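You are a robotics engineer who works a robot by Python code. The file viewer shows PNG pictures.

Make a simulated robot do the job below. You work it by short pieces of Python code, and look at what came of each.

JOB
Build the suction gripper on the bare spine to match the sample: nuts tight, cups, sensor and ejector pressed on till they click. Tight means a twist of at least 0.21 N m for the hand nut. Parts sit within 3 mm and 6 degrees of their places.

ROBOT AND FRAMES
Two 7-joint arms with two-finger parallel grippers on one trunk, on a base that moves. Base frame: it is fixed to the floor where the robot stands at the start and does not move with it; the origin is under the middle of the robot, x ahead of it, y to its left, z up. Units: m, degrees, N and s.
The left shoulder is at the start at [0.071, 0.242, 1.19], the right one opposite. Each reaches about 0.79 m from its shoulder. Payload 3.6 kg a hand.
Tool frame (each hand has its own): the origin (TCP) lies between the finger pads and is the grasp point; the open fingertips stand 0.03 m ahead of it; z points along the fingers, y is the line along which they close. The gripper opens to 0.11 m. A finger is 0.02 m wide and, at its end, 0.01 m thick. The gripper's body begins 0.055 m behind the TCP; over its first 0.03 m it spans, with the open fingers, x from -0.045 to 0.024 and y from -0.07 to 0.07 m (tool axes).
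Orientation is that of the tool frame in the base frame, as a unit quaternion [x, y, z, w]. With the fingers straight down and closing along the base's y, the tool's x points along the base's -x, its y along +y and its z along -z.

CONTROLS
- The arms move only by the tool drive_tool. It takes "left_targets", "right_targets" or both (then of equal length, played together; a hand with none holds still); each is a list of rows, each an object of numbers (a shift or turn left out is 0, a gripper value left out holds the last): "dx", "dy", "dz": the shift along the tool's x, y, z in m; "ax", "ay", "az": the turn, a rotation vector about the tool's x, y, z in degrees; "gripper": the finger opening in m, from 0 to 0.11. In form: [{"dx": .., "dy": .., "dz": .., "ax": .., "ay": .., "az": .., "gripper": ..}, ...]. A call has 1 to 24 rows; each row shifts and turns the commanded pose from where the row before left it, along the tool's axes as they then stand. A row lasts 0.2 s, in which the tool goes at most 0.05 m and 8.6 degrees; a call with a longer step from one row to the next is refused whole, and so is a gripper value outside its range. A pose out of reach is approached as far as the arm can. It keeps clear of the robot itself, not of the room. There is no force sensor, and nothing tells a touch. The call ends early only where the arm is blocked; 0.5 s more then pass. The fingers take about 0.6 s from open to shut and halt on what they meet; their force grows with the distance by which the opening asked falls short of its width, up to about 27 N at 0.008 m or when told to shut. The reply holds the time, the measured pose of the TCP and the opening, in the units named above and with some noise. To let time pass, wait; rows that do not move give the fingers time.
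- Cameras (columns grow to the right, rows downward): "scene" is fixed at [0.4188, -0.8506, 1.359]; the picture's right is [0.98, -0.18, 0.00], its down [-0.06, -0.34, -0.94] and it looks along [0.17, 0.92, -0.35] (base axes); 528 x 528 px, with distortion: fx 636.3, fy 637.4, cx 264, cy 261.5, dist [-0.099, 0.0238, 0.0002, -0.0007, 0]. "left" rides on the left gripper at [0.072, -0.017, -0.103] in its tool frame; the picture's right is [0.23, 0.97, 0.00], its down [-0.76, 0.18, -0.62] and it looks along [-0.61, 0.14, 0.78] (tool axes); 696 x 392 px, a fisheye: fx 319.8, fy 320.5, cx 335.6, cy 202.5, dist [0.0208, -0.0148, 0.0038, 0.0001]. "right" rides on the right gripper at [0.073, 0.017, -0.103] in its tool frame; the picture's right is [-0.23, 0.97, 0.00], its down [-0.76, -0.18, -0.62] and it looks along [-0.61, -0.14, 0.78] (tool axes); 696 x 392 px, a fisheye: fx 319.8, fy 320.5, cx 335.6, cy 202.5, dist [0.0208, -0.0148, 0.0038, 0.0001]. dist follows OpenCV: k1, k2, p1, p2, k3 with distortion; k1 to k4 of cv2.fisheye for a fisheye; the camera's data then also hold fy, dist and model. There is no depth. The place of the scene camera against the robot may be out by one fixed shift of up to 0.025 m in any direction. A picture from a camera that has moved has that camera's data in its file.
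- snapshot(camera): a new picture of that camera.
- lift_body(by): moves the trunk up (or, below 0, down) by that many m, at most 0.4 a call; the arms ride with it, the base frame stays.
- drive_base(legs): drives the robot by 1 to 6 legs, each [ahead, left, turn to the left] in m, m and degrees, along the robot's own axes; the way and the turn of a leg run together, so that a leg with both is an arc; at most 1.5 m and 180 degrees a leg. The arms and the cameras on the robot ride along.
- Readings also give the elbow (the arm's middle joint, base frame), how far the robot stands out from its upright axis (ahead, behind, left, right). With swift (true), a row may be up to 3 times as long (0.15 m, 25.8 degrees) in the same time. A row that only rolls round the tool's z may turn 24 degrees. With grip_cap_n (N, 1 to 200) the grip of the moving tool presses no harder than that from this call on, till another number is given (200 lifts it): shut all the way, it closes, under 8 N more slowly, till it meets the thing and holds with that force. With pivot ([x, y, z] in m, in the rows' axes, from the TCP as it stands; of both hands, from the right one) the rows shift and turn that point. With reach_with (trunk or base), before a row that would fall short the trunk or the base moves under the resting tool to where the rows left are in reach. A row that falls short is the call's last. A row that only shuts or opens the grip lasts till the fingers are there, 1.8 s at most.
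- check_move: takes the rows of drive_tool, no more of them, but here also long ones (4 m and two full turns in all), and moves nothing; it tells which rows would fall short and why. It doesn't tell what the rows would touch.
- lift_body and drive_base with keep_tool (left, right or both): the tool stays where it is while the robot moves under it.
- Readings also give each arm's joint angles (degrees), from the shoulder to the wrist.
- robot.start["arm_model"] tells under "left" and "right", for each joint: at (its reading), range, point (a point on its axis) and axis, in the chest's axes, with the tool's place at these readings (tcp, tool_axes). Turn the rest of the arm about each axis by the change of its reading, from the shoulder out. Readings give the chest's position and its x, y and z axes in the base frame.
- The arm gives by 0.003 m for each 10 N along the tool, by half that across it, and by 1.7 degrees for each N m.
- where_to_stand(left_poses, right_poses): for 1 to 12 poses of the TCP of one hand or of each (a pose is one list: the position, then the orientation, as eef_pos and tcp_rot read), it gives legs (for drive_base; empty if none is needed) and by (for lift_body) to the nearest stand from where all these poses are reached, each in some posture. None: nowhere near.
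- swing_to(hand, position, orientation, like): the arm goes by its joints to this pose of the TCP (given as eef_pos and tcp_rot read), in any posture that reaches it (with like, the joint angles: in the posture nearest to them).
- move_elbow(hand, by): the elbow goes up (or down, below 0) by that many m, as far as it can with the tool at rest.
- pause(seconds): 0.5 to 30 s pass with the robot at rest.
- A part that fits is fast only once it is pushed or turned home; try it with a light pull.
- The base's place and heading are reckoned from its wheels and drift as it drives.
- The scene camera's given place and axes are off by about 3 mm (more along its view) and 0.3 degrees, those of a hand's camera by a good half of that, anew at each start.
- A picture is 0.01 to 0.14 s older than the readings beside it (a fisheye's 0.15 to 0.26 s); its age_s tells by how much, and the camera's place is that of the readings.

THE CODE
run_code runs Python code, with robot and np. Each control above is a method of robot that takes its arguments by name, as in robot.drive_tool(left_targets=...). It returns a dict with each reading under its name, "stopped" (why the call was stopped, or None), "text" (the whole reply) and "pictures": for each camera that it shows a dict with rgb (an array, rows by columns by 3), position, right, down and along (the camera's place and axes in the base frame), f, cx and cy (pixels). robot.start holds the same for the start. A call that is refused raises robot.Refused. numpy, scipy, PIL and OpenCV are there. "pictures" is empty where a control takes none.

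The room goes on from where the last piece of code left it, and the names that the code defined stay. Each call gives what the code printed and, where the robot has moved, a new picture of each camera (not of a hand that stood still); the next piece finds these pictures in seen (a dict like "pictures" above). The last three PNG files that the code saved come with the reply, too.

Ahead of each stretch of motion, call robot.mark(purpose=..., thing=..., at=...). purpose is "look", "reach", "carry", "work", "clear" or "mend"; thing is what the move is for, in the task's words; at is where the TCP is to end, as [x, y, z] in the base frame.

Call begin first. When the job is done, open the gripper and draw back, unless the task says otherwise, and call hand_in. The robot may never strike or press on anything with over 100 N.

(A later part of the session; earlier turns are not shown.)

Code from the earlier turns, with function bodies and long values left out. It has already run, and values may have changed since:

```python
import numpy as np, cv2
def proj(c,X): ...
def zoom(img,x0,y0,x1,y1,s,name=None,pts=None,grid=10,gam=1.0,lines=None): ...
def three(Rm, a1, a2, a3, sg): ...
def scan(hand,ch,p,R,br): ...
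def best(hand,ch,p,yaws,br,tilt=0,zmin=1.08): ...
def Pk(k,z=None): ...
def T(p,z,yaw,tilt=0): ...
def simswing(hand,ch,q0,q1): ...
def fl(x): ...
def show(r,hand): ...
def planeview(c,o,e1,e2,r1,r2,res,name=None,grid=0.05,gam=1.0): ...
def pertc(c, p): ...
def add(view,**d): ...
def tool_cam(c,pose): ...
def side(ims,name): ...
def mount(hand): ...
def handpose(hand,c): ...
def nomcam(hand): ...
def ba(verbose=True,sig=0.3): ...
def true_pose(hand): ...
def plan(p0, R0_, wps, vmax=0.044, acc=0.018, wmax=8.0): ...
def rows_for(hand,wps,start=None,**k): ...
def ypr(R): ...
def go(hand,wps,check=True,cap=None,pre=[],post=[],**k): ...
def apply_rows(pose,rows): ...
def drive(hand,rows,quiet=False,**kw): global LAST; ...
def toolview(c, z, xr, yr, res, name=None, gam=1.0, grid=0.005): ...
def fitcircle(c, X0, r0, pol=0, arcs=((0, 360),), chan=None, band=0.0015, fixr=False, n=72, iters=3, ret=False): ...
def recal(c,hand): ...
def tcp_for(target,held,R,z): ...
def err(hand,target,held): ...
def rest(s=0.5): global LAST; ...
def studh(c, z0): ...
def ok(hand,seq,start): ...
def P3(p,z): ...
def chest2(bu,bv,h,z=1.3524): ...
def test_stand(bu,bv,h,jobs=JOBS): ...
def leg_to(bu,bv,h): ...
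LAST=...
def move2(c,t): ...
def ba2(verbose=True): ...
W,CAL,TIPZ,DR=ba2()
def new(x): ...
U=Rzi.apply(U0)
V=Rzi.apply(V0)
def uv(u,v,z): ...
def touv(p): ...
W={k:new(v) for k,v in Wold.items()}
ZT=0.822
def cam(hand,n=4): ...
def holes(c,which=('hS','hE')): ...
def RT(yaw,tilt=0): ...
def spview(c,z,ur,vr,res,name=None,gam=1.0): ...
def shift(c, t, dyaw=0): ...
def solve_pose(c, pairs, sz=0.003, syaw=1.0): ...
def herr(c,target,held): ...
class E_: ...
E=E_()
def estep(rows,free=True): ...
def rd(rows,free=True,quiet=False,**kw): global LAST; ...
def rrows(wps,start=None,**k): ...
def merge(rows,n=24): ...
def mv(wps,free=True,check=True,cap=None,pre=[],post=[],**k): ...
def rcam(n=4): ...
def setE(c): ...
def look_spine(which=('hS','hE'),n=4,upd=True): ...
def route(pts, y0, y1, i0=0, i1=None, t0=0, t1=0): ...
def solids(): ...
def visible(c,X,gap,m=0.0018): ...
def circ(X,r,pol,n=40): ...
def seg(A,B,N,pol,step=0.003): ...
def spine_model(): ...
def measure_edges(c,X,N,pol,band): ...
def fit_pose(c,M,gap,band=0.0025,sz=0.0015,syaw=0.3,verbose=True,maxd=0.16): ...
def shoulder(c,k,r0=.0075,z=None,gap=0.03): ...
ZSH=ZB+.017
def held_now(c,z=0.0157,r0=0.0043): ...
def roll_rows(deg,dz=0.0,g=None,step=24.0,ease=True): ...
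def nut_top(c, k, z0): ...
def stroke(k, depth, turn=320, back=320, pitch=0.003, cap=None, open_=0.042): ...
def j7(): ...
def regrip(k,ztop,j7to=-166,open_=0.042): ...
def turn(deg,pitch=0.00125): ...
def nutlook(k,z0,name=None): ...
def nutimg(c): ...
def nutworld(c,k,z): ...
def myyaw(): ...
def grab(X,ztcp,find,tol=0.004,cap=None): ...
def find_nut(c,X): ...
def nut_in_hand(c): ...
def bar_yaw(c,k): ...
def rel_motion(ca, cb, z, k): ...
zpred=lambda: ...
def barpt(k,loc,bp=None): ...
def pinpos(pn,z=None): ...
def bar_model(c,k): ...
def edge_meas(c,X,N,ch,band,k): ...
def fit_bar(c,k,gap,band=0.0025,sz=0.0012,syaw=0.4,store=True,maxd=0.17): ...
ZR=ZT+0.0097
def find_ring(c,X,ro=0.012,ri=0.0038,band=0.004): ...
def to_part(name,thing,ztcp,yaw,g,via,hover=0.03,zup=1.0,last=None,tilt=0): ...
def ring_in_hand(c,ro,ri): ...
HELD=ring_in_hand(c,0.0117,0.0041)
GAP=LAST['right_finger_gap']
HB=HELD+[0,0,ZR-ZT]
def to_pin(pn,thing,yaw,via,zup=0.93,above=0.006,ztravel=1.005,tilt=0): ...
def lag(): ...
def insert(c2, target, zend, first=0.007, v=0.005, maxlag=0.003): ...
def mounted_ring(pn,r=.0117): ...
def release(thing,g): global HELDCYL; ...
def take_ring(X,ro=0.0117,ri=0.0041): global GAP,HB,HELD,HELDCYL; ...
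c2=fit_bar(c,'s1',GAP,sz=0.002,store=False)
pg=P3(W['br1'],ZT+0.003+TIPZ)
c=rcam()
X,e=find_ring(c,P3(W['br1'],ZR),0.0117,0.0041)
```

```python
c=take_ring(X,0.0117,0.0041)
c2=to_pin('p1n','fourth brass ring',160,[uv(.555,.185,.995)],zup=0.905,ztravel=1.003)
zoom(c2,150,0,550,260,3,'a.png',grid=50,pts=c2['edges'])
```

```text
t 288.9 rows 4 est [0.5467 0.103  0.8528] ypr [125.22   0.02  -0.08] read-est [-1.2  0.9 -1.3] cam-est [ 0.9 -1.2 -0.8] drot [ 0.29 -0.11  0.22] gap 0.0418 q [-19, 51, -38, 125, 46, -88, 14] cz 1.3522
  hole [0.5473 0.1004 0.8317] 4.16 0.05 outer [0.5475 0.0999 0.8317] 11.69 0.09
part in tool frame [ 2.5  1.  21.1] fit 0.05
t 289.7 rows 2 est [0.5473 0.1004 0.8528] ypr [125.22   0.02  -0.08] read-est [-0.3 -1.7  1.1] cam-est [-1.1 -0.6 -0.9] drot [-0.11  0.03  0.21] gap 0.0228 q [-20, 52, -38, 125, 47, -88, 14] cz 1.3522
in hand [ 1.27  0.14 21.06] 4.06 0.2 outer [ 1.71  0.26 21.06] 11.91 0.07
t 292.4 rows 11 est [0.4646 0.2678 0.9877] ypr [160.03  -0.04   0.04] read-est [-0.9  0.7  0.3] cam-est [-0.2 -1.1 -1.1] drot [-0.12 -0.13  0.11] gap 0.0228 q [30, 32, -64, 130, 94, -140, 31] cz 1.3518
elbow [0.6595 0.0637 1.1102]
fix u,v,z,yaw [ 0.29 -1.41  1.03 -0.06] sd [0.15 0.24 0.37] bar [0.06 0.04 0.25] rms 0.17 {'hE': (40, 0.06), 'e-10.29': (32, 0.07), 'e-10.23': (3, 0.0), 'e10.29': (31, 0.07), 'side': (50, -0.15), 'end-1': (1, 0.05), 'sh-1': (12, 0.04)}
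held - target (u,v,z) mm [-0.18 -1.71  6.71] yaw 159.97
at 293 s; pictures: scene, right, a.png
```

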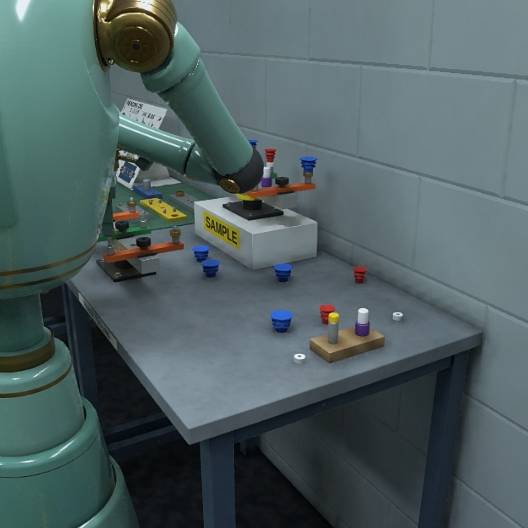

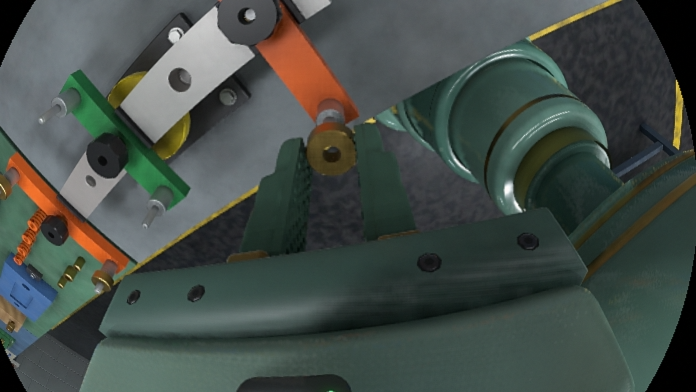

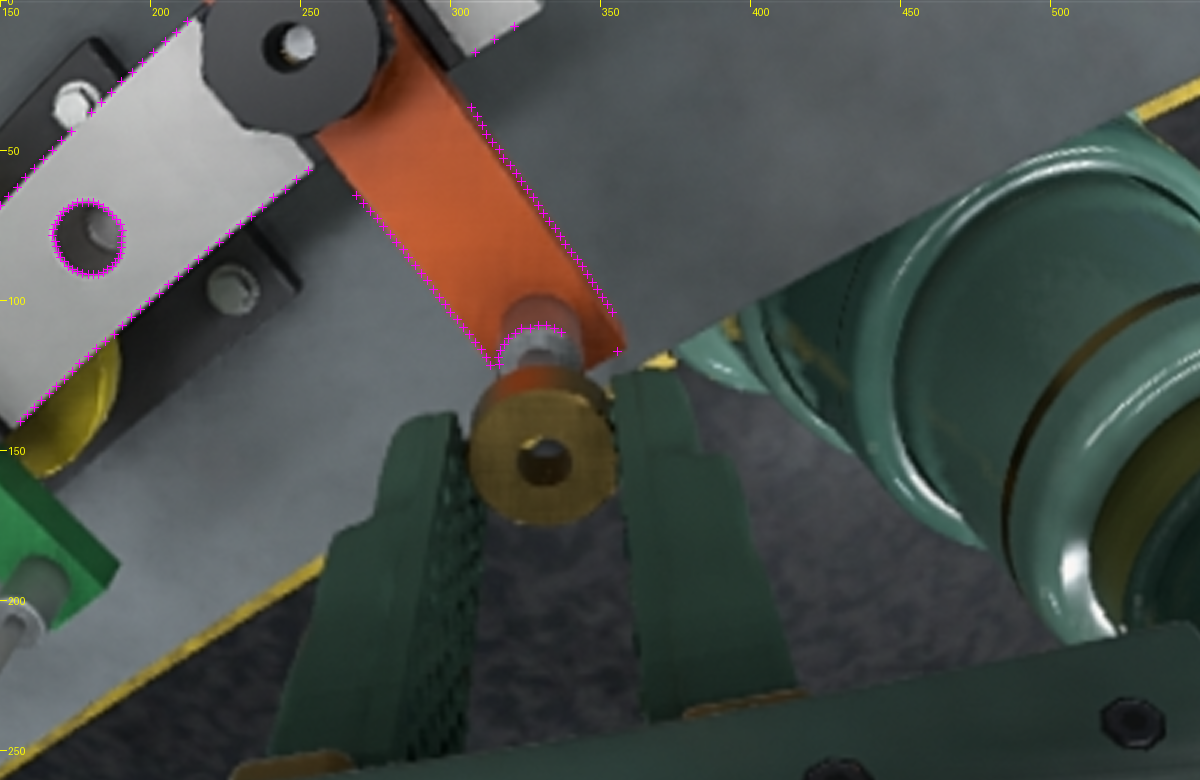

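```python
insert(c2,pinpos('p1n'),ZSH-0.0003,first=0.006)
c=rcam(); c2=fit_bar(c,'s1',GAP,sz=0.002,store=False); e=herr(c2,pinpos('p1n',ZSH),HB)
zoom(c2,240,60,440,220,3,'a.png',grid=50)
fit_bar(c2,'s2',GAP,store=False,maxd=0.22)
pg=P3(W['w1'],ZT+0.003+TIPZ)
for yaw in(110,80,50):
    seq=[(P3(E.p,0.995),E.R),(uv(.60,.21,.995),RT(140)),(uv(.70,.05,.97),RT((140+yaw)/2)),(uv(.665,-.13,.93),RT(yaw)),(pg+[0,0,.03],RT(yaw)),(pg,RT(yaw)),(pg+[0,0,.06],RT(yaw)),(uv(.70,.05,.98),RT((140+yaw)/2)),(uv(.49,.408,1.0),RT(160))]
    print(yaw,ok('right',seq,(E.p,E.R)))
```

```text
t 294.0 rows 4 est [0.4651 0.2681 0.9761] ypr [159.97  -0.     0.  ] read-est [-0.9  1.1 -1. ] cam-est [-0.6  0.7 -2.9] drot [-0.29 -0.26  0.27] gap 0.0228 q [27, 31, -63, 128, 90, -137, 27] cz 1.3518
lag -1.9
t 295.0 rows 4 est [0.4651 0.2681 0.9608] ypr [159.97  -0.     0.  ] read-est [ 0.9 -0.9  1.3] cam-est [0.3 0.2 1. ] drot [-0.24 -0.22  0.23] gap 0.0228 q [25, 31, -62, 126, 86, -135, 23] cz 1.3508
fix u,v,z,yaw [ 0.41 -0.09  2.35  0.03] sd [0.15 0.25 0.37] bar [ 0.06 -0.01  0.2 ] rms 0.14 {'hE': (40, 0.07), 'e-10.29': (31, 0.03), 'e-10.23': (4, -0.06), 'e10.29': (28, 0.02), 'side': (44, -0.14)}
held - target (u,v,z) mm [ 0.41 -0.09  2.05] yaw 160.0
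fix u,v,z,yaw [ 0.04  0.25 -0.47  0.02] sd [0.11 0.16 0.17] bar [-0.55  1.09 -0.31] rms 0.22 {'hS': (3, -0.39), 'hE': (40, 0.04), 'e-10.29': (31, -0.02), 'e-10.43': (14, 0.03), 'e-10.23': (4, -0.13), 'e10.29': (29, -0.04), 'side': (52, -0.3), 'end-1': (15, 0.06), 'sh-1': (15, 0.05), 'end1': (13, 0.14), 'sh1': (25, 0.22)}
110 ok
80 ok
50 ok
at 296 s; pictures: scene, right, a.png
```

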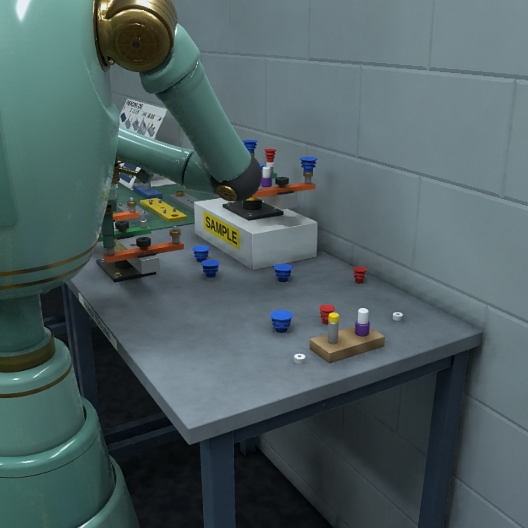

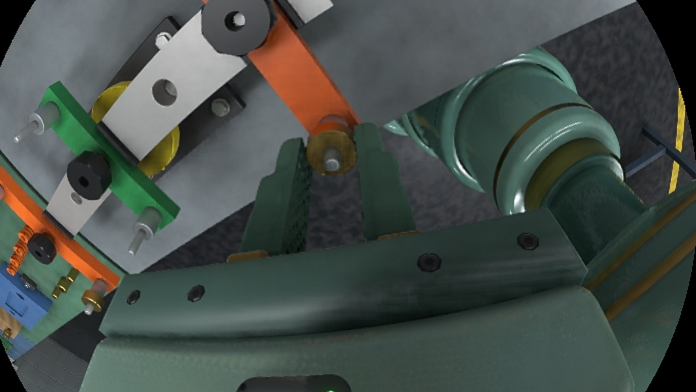

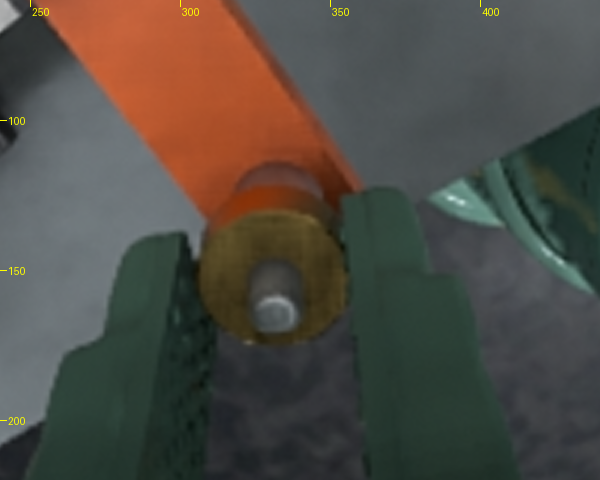

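```python
def grab(X,ztcp,find,tol=0.0045,cap=None,tilt=0,off=np.zeros(3)):
    pg=P3(X,ztcp)+off; R=RT(myyaw(),tilt)
    mv([dict(p=pg+[0,0,.012],R=R,v=0.02),dict(p=pg,R=R,v=0.012)],post=[dict(dz=0.)])
    c=rcam(2); X2,e=find(c,X); print('moved by',np.round((X2-X)*1e3,1),'fit',round(e,2))
    if np.linalg.norm(X2-X)>tol or e>0.3: raise RuntimeError('part is not where expected')
    rd([dict(gripper=0.0)],free=False,**({'grip_cap_n':cap} if cap else {})); return rcam()
release('fourth brass ring',0.037); mounted_ring('p1n')
c=to_part('w1','white ring',ZT+0.003+TIPZ,155,0.037,[uv(.60,.21,.995),uv(.70,.04,.97)],last=0.012*U+0.03*V,zup=0.995)
X,e=find_ring(c,P3(W['w1'],ZR),0.0095,0.0032)
zoom(c,240,40,440,220,4,'a.png',grid=20,pts=proj(c,[X]))
```

```text
t 300.1 rows 16 est [ 0.65   -0.1581  0.882 ] ypr [155.08  -0.04   0.01] read-est [ 0.3  0.4 -0.7] cam-est [ 0.1  0.2 -0.3] drot [-0.02 -0.07  0.17] gap 0.037 q [6, 95, -105, 115, -23, -26, 29] cz 1.3512
elbow [ 0.7372 -0.1476  1.3492]
  hole [ 0.6515 -0.1605  0.8317] 3.09 0.09 outer [ 0.6516 -0.1607  0.8317] 9.38 0.11
at 301 s; pictures: scene, right, a.png
```

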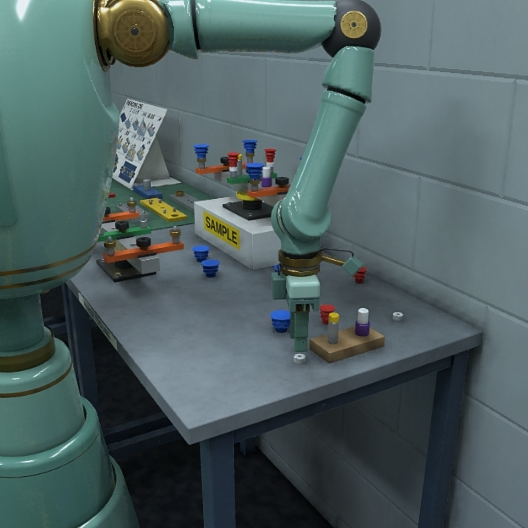

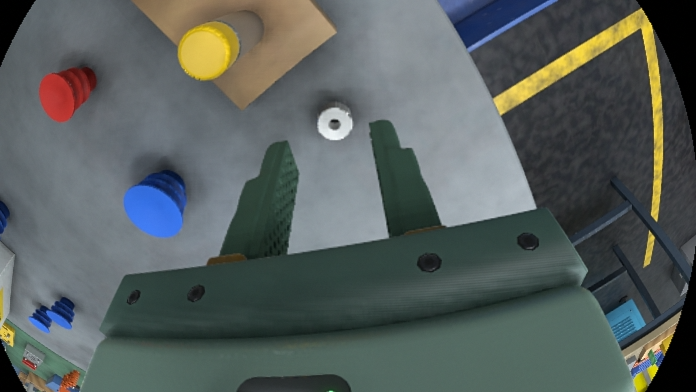

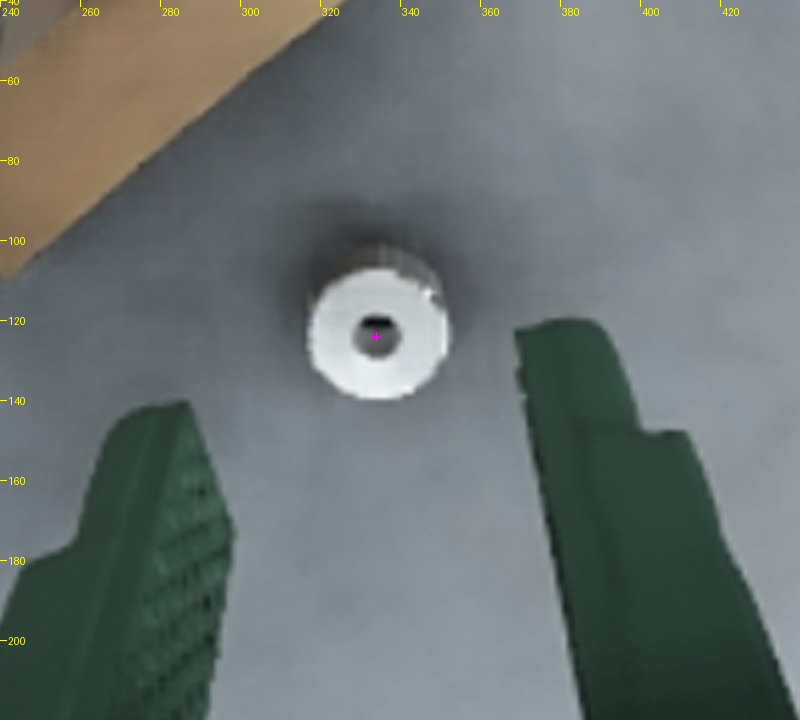

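```python
RW1=c
c=take_ring(X,0.0093,0.0031)
toolview(c,HELD[2],(-.02,.025),(-.03,.03),0.0001,'b.png',gam=1,grid=0.01)
c2=to_pin('p2n','white ring',165,[uv(.70,.04,.985),uv(.60,.27,1.01)],zup=0.92)
zoom(c2,150,0,550,260,3,'a.png',grid=50,pts=c2['edges'])
```

```text
t 301.5 rows 4 est [ 0.6515 -0.1601  0.8528] ypr [155.12  -0.02   0.02] read-est [ 0.4 -0.1  0.2] cam-est [-0.5  1.1 -1.3] drot [-0.05 -0.04  0.11] gap 0.037 q [6, 89, -105, 109, -24, -26, 32] cz 1.3512
  hole [ 0.6512 -0.1609  0.8317] 3.13 0.05 outer [ 0.6513 -0.1611  0.8317] 9.35 0.19
moved by [-0.2 -0.5  0. ] fit 0.05
t 302.1 rows 1 est [ 0.6515 -0.1601  0.8528] ypr [155.12  -0.02   0.02] read-est [0.4 1.2 0.9] cam-est [-0.3  0.   0.1] drot [-0.08 -0.08  0.08] gap 0.0177 q [6, 90, -105, 109, -24, -26, 31] cz 1.3512
in hand [ 0.12  0.18 21.05] 3.13 0.07 outer [ 0.15  0.57 21.05] 9.21 0.23
t 306.9 rows 20 est [0.4874 0.4097 0.9877] ypr [165.09   0.13   0.1 ] read-est [1.3 0.4 0.2] cam-est [-0.3  0.5 -0.5] drot [-0.2   0.23  0.16] gap 0.0178 q [43, 17, -60, 99, 92, -131, 6] cz 1.3512
elbow [0.6303 0.1625 1.1309]
fix u,v,z,yaw [ 0.95 -0.31  1.71 -0.11] sd [0.16 0.26 0.47] bar [-0.65  0.05 -0.05] rms 0.18 {'hS': (40, 0.07), 'e-10.29': (19, -0.01), 'e-10.43': (32, 0.02), 'e10.43': (32, 0.05), 'side': (32, -0.28), 'sh-1': (16, 0.04)}
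held - target (u,v,z) mm [2.79 1.2  7.33] yaw 164.99
at 307 s; pictures: scene, right, b.png, a.png
```

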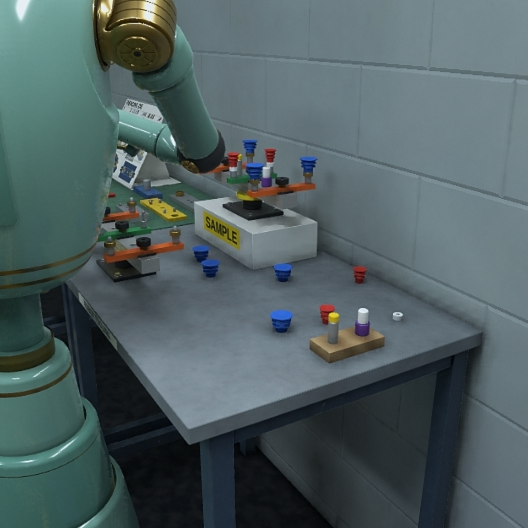

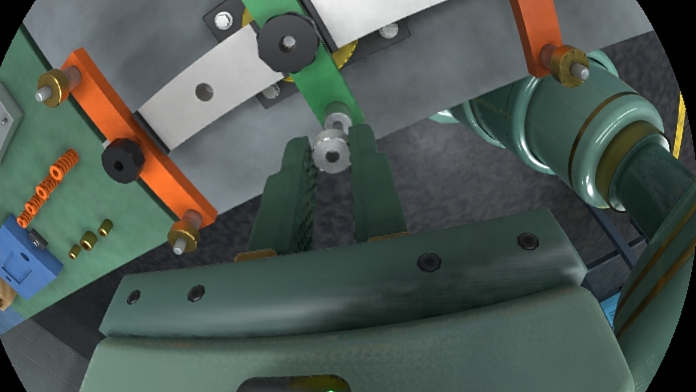

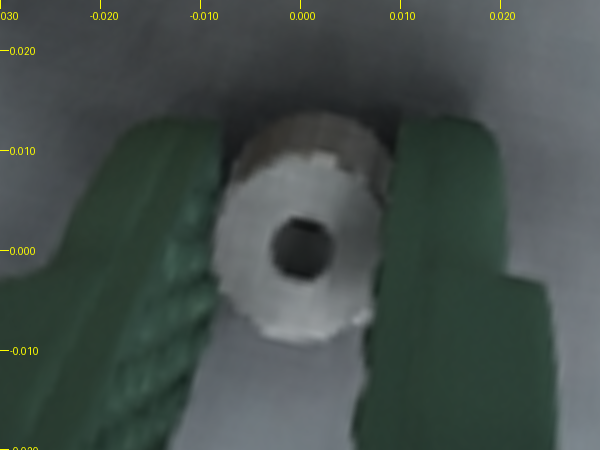

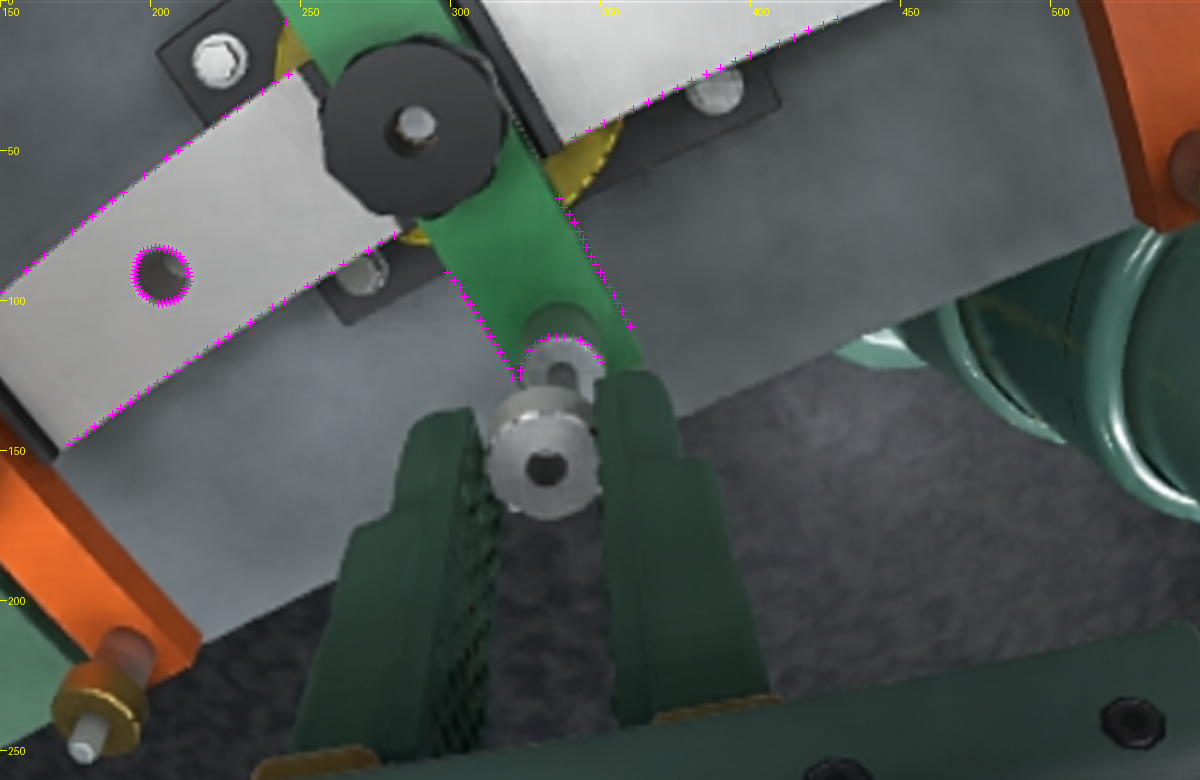

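```python
def refine(c2,pn,above=0.003):
    setE(c2); R=RT(myyaw(),round(ypr(E.R)[1]/5)*5); p=pinpos(pn)-R.apply(HB)+[0,0,above]
    mv([dict(p=p,R=R,v=0.004)],free=False); rest()
    c=fit_bar(rcam(),'s'+pn[1],GAP); herr(c,pinpos(pn),HB); return c
c2=refine(c2,'p2n')
insert(c2,pinpos('p2n'),ZSH+0.0005,first=0.005)
c=rcam(); c2=fit_bar(c,'s2',GAP,sz=0.002,store=False); e=herr(c2,pinpos('p2n',ZSH),HB)
zoom(c2,240,60,440,220,3,'a.png',grid=50)
```

```text
t 308.1 rows 2 est [0.4855 0.4081 0.9851] ypr [164.99  -0.     0.  ] read-est [-1.3  0.2 -0.2] cam-est [-2.4 -1.2 -1. ] drot [0.23 0.01 0.17] gap 0.0178 q [43, 17, -60, 99, 91, -130, 6] cz 1.3512
fix u,v,z,yaw [-1.02 -0.11  1.23  0.03] sd [0.15 0.26 0.45] bar [-0.71  0.21  0.1 ] rms 0.16 {'hS': (40, 0.0), 'e-10.29': (18, -0.0), 'e-10.43': (32, 0.04), 'e10.43': (32, 0.07), 'side': (32, -0.24), 'sh-1': (17, 0.02)}
held - target (u,v,z) mm [-0.97 -0.12  4.23] yaw 165.01
t 309.6 rows 3 est [0.4854 0.4081 0.9771] ypr [165.01  -0.     0.  ] read-est [-0.3 -0.8 -2.3] cam-est [-1.4  0.1 -2.7] drot [ 0.32 -0.16  0.12] gap 0.0178 q [42, 17, -60, 98, 88, -129, 4] cz 1.3512
lag -2.5
t 310.6 rows 4 est [0.4854 0.4081 0.9616] ypr [165.01  -0.     0.  ] read-est [-0.5 -0.7  2.4] cam-est [-0.8  0.2  2.2] drot [ 0.26 -0.18  0.08] gap 0.0178 q [40, 17, -60, 96, 86, -126, 2] cz 1.3524
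fix u,v,z,yaw [ 0.56 -0.28  2.91 -0.04] sd [0.16 0.26 0.42] bar [-0.71  0.31 -0.01] rms 0.16 {'hS': (40, 0.0), 'e-10.29': (19, 0.0), 'e-10.43': (31, 0.03), 'e10.43': (32, 0.04), 'side': (25, -0.23)}
held - target (u,v,z) mm [ 0.56 -0.28  3.41] yaw 164.97
at 311 s; pictures: scene, right, a.png
```

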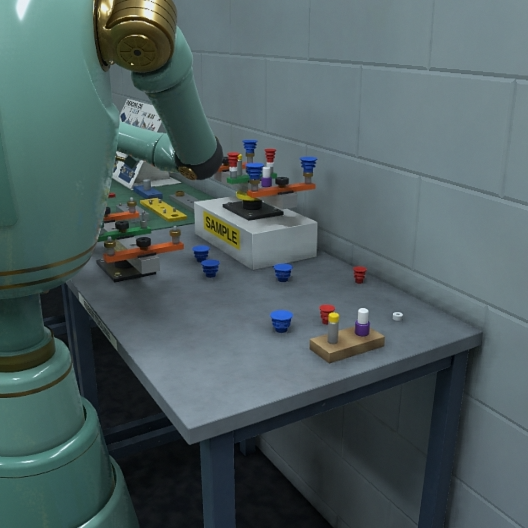

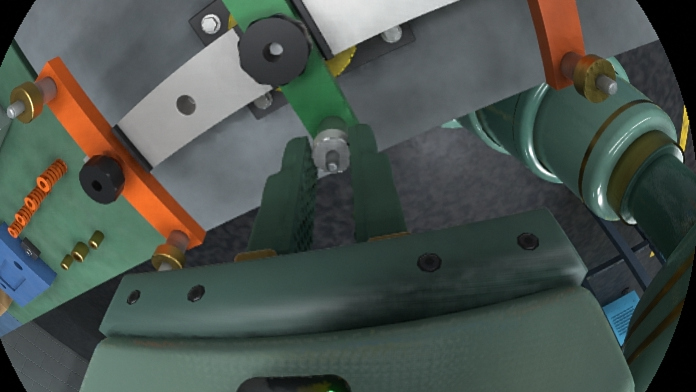

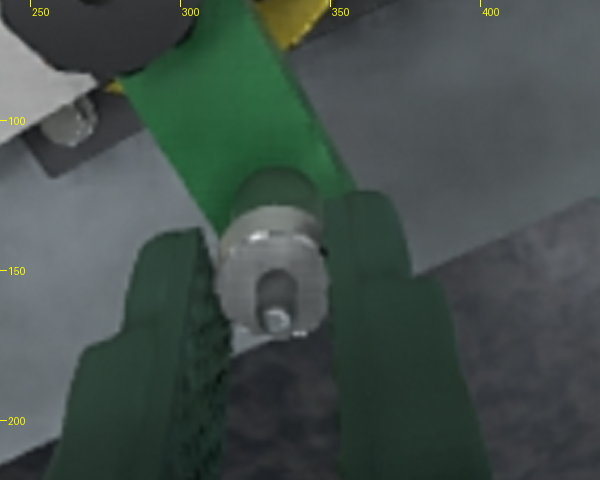

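```python
import inspect
print(touv(E.p), myyaw(), LAST.keys())
```

```text
[0.4854 0.4081 0.9616] 165.01100202754353 dict_keys(['stopped', 'text', 'time', 'left_eef_pos', 'left_tcp_rot', 'left_finger_gap', 'left_joint angles', 'left_elbow', 'right_eef_pos', 'right_tcp_rot', 'right_finger_gap', 'right_joint angles', 'right_elbow', 'trunk travel left (down, up)', 'robot x, y, heading', 'stands out', 'chest position', 'chest axes', 'pictures'])
at 311 s; pictures: none, as the robot has not moved
```

```python
release('white ring',0.037); mounted_ring('p2n',.0093)
c=rcam(); cl=cam('left')
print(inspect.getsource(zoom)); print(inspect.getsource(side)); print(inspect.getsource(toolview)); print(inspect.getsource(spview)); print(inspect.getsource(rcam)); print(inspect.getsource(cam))
print(proj(cl,pinpos('p2n',ZSH)))
```

```text
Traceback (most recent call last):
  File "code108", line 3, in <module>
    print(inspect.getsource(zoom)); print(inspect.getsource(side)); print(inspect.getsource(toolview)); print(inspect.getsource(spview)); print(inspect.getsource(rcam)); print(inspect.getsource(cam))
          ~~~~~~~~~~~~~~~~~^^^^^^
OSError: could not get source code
at 312 s; pictures: scene, right
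```

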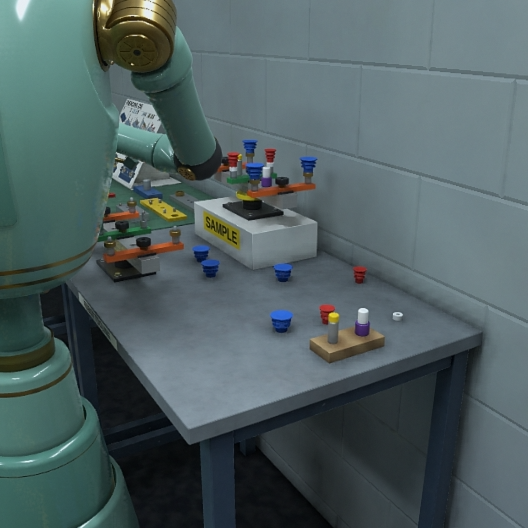

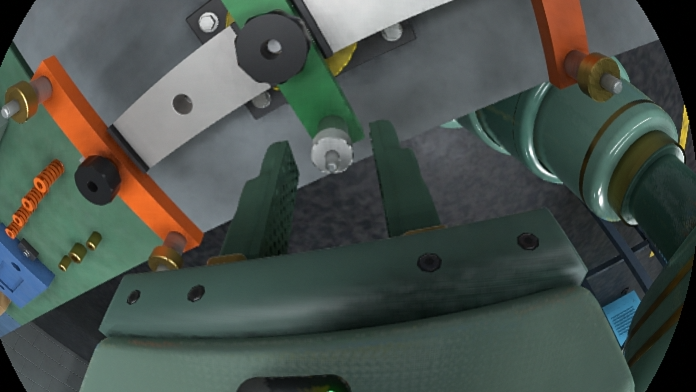

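```python
print(proj(cl,pinpos('p2n',ZSH)))
```

```text
[[320.48925962  55.70546162]]
at 312 s; pictures: none, as the robot has not moved
```

```python
zoom(cl['rgb'],280,20,400,200,6,'a.png')
```

```text
at 312 s; pictures: a.png
```

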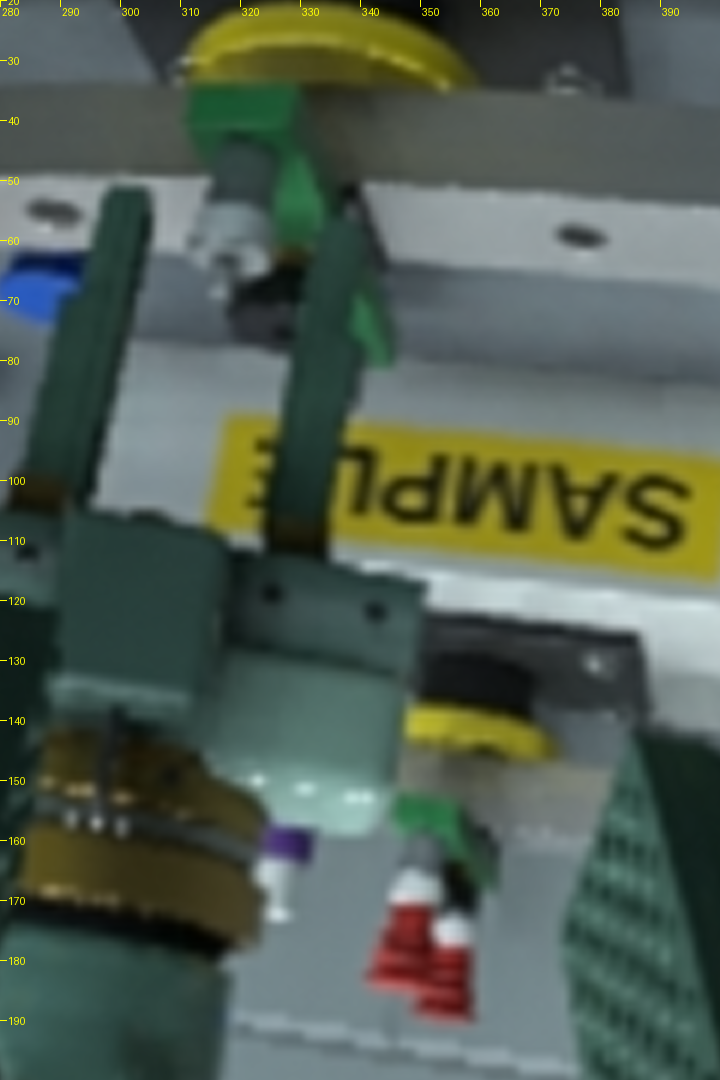

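```python
c=to_part('w2','white ring',ZT+0.003+TIPZ,115,0.037,[uv(.68,.14,1.005)])
X,e=find_ring(c,P3(W['w2'],ZR),.0093,.0031,0.006)
print(touv(X),e,touv(W['w2']))
```

```text
t 316.2 rows 20 est [ 0.9042 -0.1159  0.8815] ypr [115.07   0.09  -0.1 ] read-est [-0.2  0.3  0.4] cam-est [ 0.2 -0.  -1.3] drot [ 0.22 -0.03  0.11] gap 0.0365 q [4, 88, -71, 66, 143, -34, -94] cz 1.3516
elbow [ 0.7441 -0.1303  1.3127]
  hole [ 0.9061 -0.1173  0.8317] 3.17 0.08 outer [ 0.906  -0.1178  0.8317] 9.43 0.06
[ 0.9061 -0.1173  0.8317] 0.0824403126947546 [ 0.9042 -0.1165  0.8316]
at 317 s; pictures: scene, right
```

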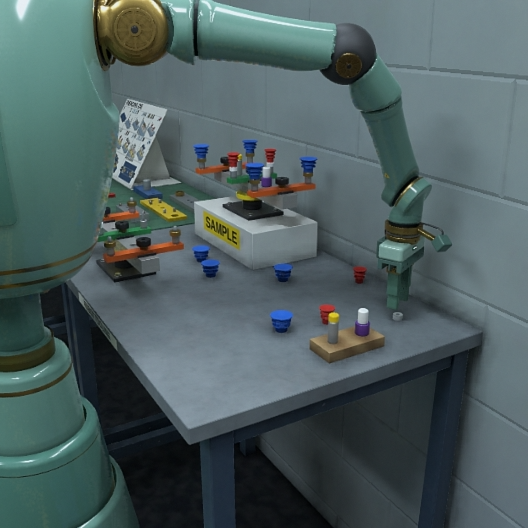

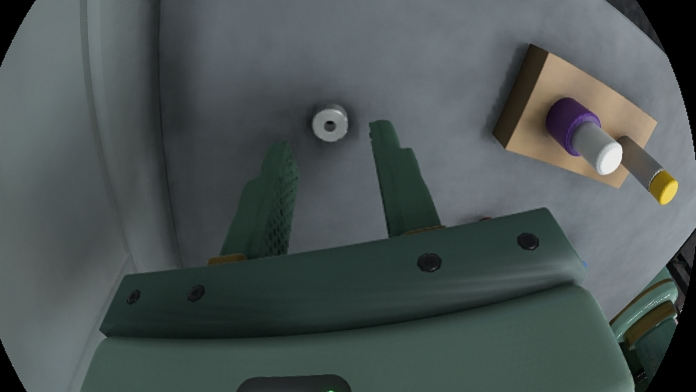

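```python
CW2=c
c=take_ring(X,.0093,.0031)
print(HELD,HB,GAP)
```

```text
t 317.8 rows 4 est [ 0.9059 -0.1178  0.8529] ypr [115.1    0.04  -0.04] read-est [-0.  -0.8 -0. ] cam-est [-0.5 -0.4 -0.4] drot [ 0.15 -0.01  0.09] gap 0.0365 q [4, 82, -70, 59, 143, -36, -96] cz 1.3516
  hole [ 0.9066 -0.1171  0.8317] 3.18 0.1 outer [ 0.9067 -0.1176  0.8317] 9.36 0.07
moved by [0.4 0.3 0. ] fit 0.1
t 318.3 rows 1 est [ 0.9059 -0.1178  0.8529] ypr [115.1    0.04  -0.04] read-est [ 0.1 -0.6 -0.4] cam-est [-0.3 -0.3 -0.7] drot [ 0.08 -0.    0.05] gap 0.0177 q [4, 82, -70, 59, 143, -36, -96] cz 1.3516
in hand [-0.91  0.09 21.24] 2.53 0.24 outer [-0.31  0.45 21.24] 9.49 0.06
[-0.00091018  0.00008878  0.02124432] [-0.00091018  0.00008878  0.03094432] 0.0177
at 318 s; pictures: scene, right
```

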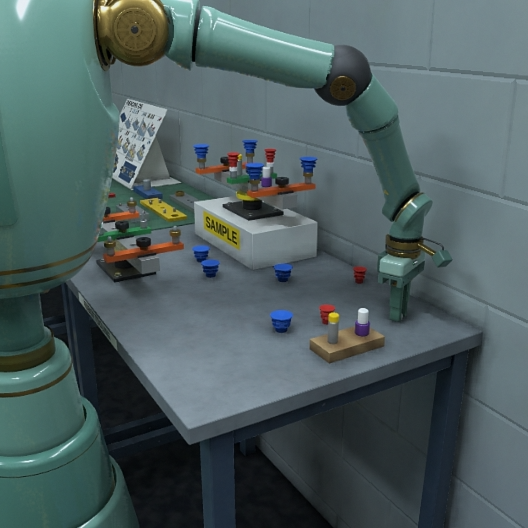

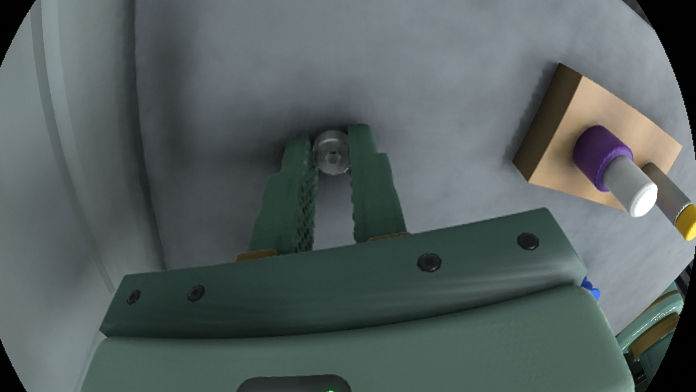

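```python
c=rcam(6)
im=toolview(c,HELD[2],(-.015,.015),(-.015,.015),0.00005,'a.png',gam=0.7)
print(ring_in_hand(c,.0093,.0031))
```

```text
in hand [-0.67  0.17 21.24] 2.66 0.33 outer [-0.31  0.43 21.24] 9.49 0.08
[-0.00067269  0.0001684   0.02124432]
at 318 s; pictures: a.png
```

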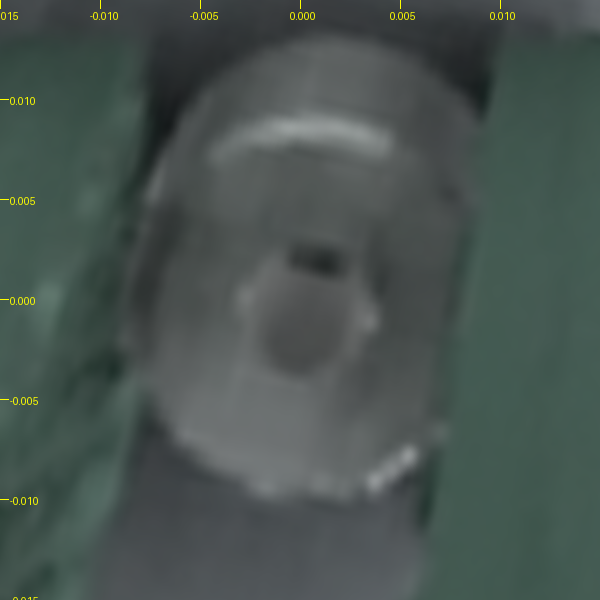

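```python
HELD=np.array([-.00055,.00025,HELD[2]]); HB=HELD+[0,0,ZR-ZT]; HELDCYL=[(HELD[0],HELD[1],.0096,HELD[2],HB[2])]
c2=to_pin('p2f','white ring',115,[uv(.70,.12,1.0)])
```

```text
t 322.8 rows 20 est [0.5901 0.4086 0.9876] ypr [114.78  -0.    -0.  ] read-est [0.  0.7 0.3] cam-est [ 0.1 -0.3 -0.7] drot [-0.   -0.01 -0.38] gap 0.0177 q [42, 25, -50, 94, 91, -128, 40] cz 1.3507
elbow [0.6622 0.1338 1.1386]
fix u,v,z,yaw [ 0.79  0.45  0.1  -0.3 ] sd [0.17 0.13 0.42] bar [-1.08  0.11 -0.23] rms 0.26 {'hE': (33, 0.08), 'e-10.29': (21, -0.03), 'e-10.43': (7, -0.02), 'e10.29': (16, -0.08), 'e10.43': (6, -0.01), 'side': (49, -0.28), 'end-1': (5, 0.46), 'sh1': (17, 0.18)}
held - target (u,v,z) mm [1.36 1.72 5.44] yaw 114.49
at 323 s; pictures: scene, right
```

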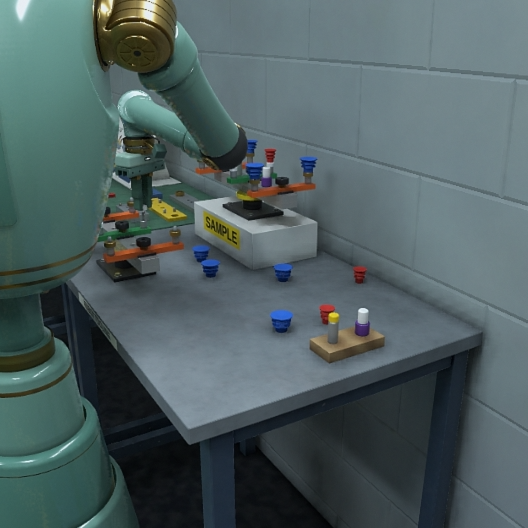

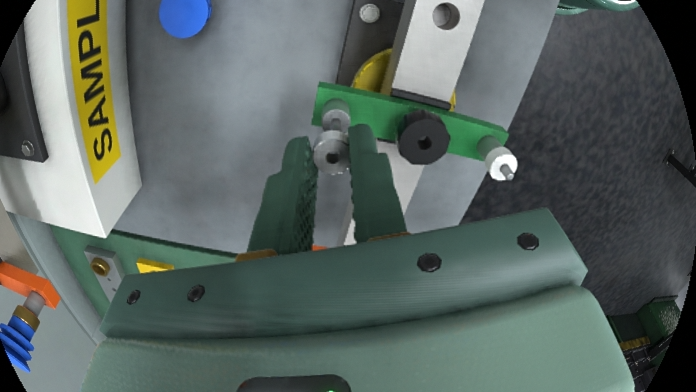

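```python
c2=refine(c2,'p2f')
spview(c2,ZSH,(.57,.61),(.39,.43),0.00007,'a.png')
```

```text
t 323.8 rows 1 est [0.5896 0.4073 0.9852] ypr [114.49  -0.     0.  ] read-est [-0.5 -1.9 -0. ] cam-est [-1.1  0.5 -0.2] drot [-0.    0.02  0.13] gap 0.0177 q [41, 25, -50, 95, 91, -128, 40] cz 1.3507
fix u,v,z,yaw [-0.3  -0.54  0.24 -0.01] sd [0.17 0.12 0.41] bar [-0.83  0.   -0.21] rms 0.27 {'hE': (37, 0.07), 'e-10.29': (21, -0.1), 'e-10.43': (4, -0.17), 'e10.29': (17, -0.2), 'e10.43': (6, -0.09), 'side': (48, -0.29), 'end-1': (5, 0.49), 'end1': (15, 0.18), 'sh1': (16, 0.16)}
held - target (u,v,z) mm [-0.55 -0.44  3.24] yaw 114.48
at 324 s; pictures: scene, a.png
```

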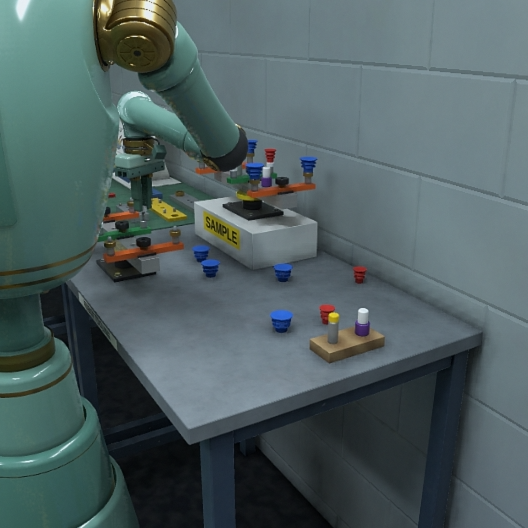

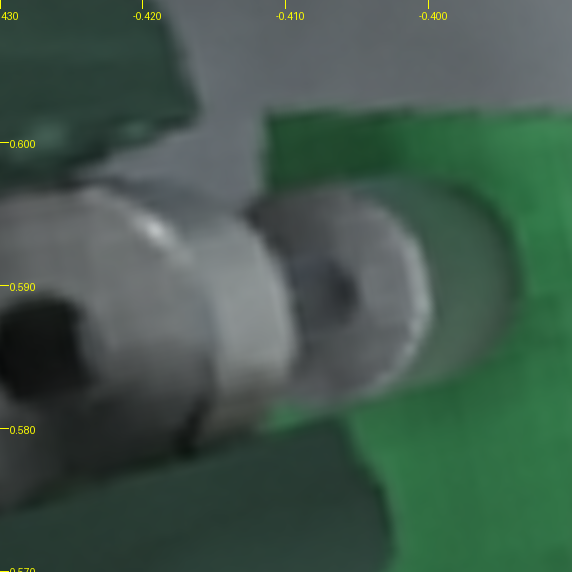

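```python
print(touv(pinpos('p2f')))
insert(c2,pinpos('p2f'),ZSH+0.002)
print('lag',lag())
c=rcam(); cl=cam('left'); zoom(cl['rgb'],280,20,400,140,6,'a.png')
```

```text
[0.5894 0.4076 0.9513]
t 325.3 rows 3 est [0.5898 0.4072 0.9752] ypr [114.48  -0.     0.  ] read-est [ 0.1 -0.9 -0.2] cam-est [ 0.3  0.9 -0. ] drot [ 0.07 -0.02  0.17] gap 0.0176 q [40, 25, -50, 94, 88, -126, 38] cz 1.3507
lag -0.1
t 326.2 rows 3 est [0.5898 0.4072 0.9632] ypr [114.48  -0.     0.  ] read-est [0.1 0.3 0.9] cam-est [-0.5  0.9 -0.3] drot [-0.01  0.    0.1 ] gap 0.0176 q [39, 24, -50, 92, 86, -123, 35] cz 1.3507
lag 0.0003262255168846595
at 327 s; pictures: scene, right, a.png
```

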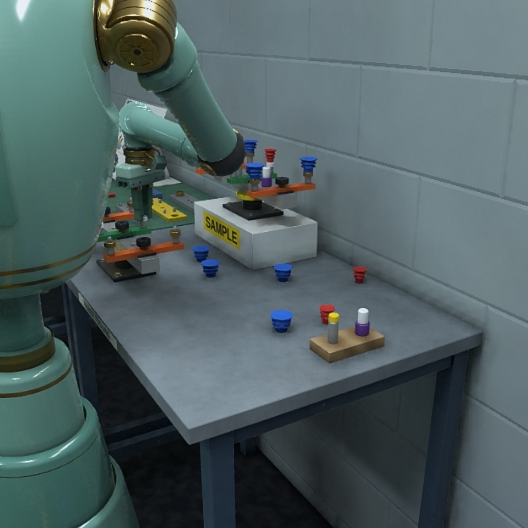

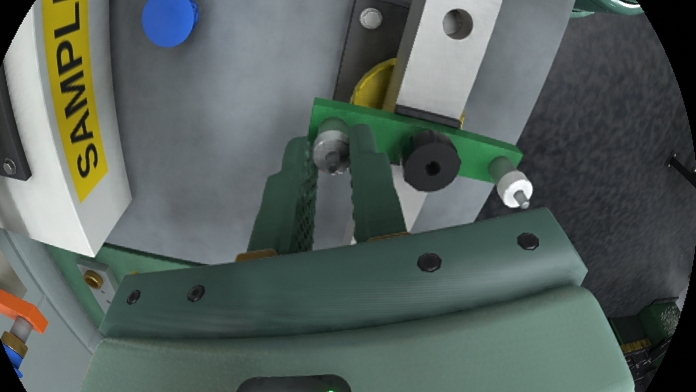

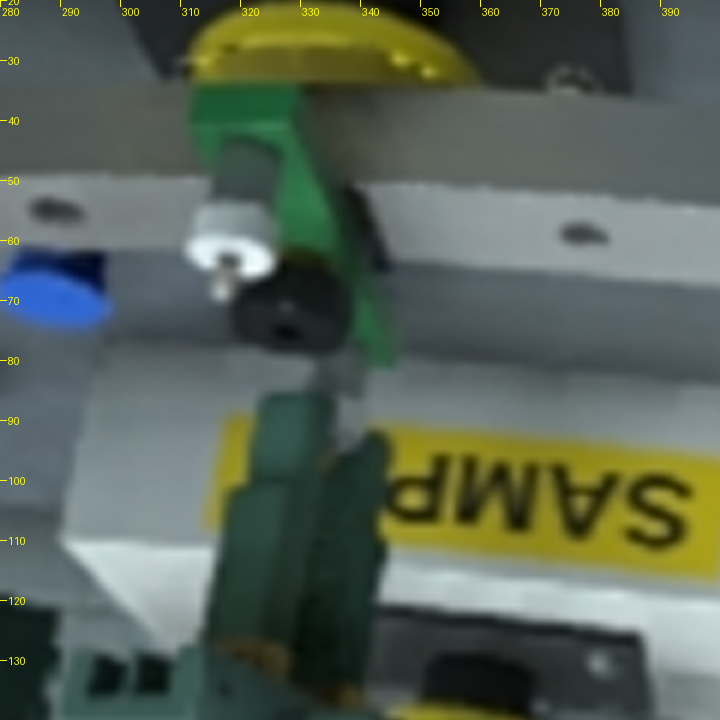

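```python
release('white ring',0.052); mounted_ring('p2f',.0093)
cs=cam('scene',8); c=rcam(6); cl=cam('left',8)
zoom(cs['rgb'],260,295,390,365,8,'a.png')
zoom(cl['rgb'],270,110,420,200,7,'b.png')
zoom(c['rgb'],0,280,100,392,8,'c.png')
```

```text
at 327 s; pictures: scene, right, a.png, b.png, c.png
```

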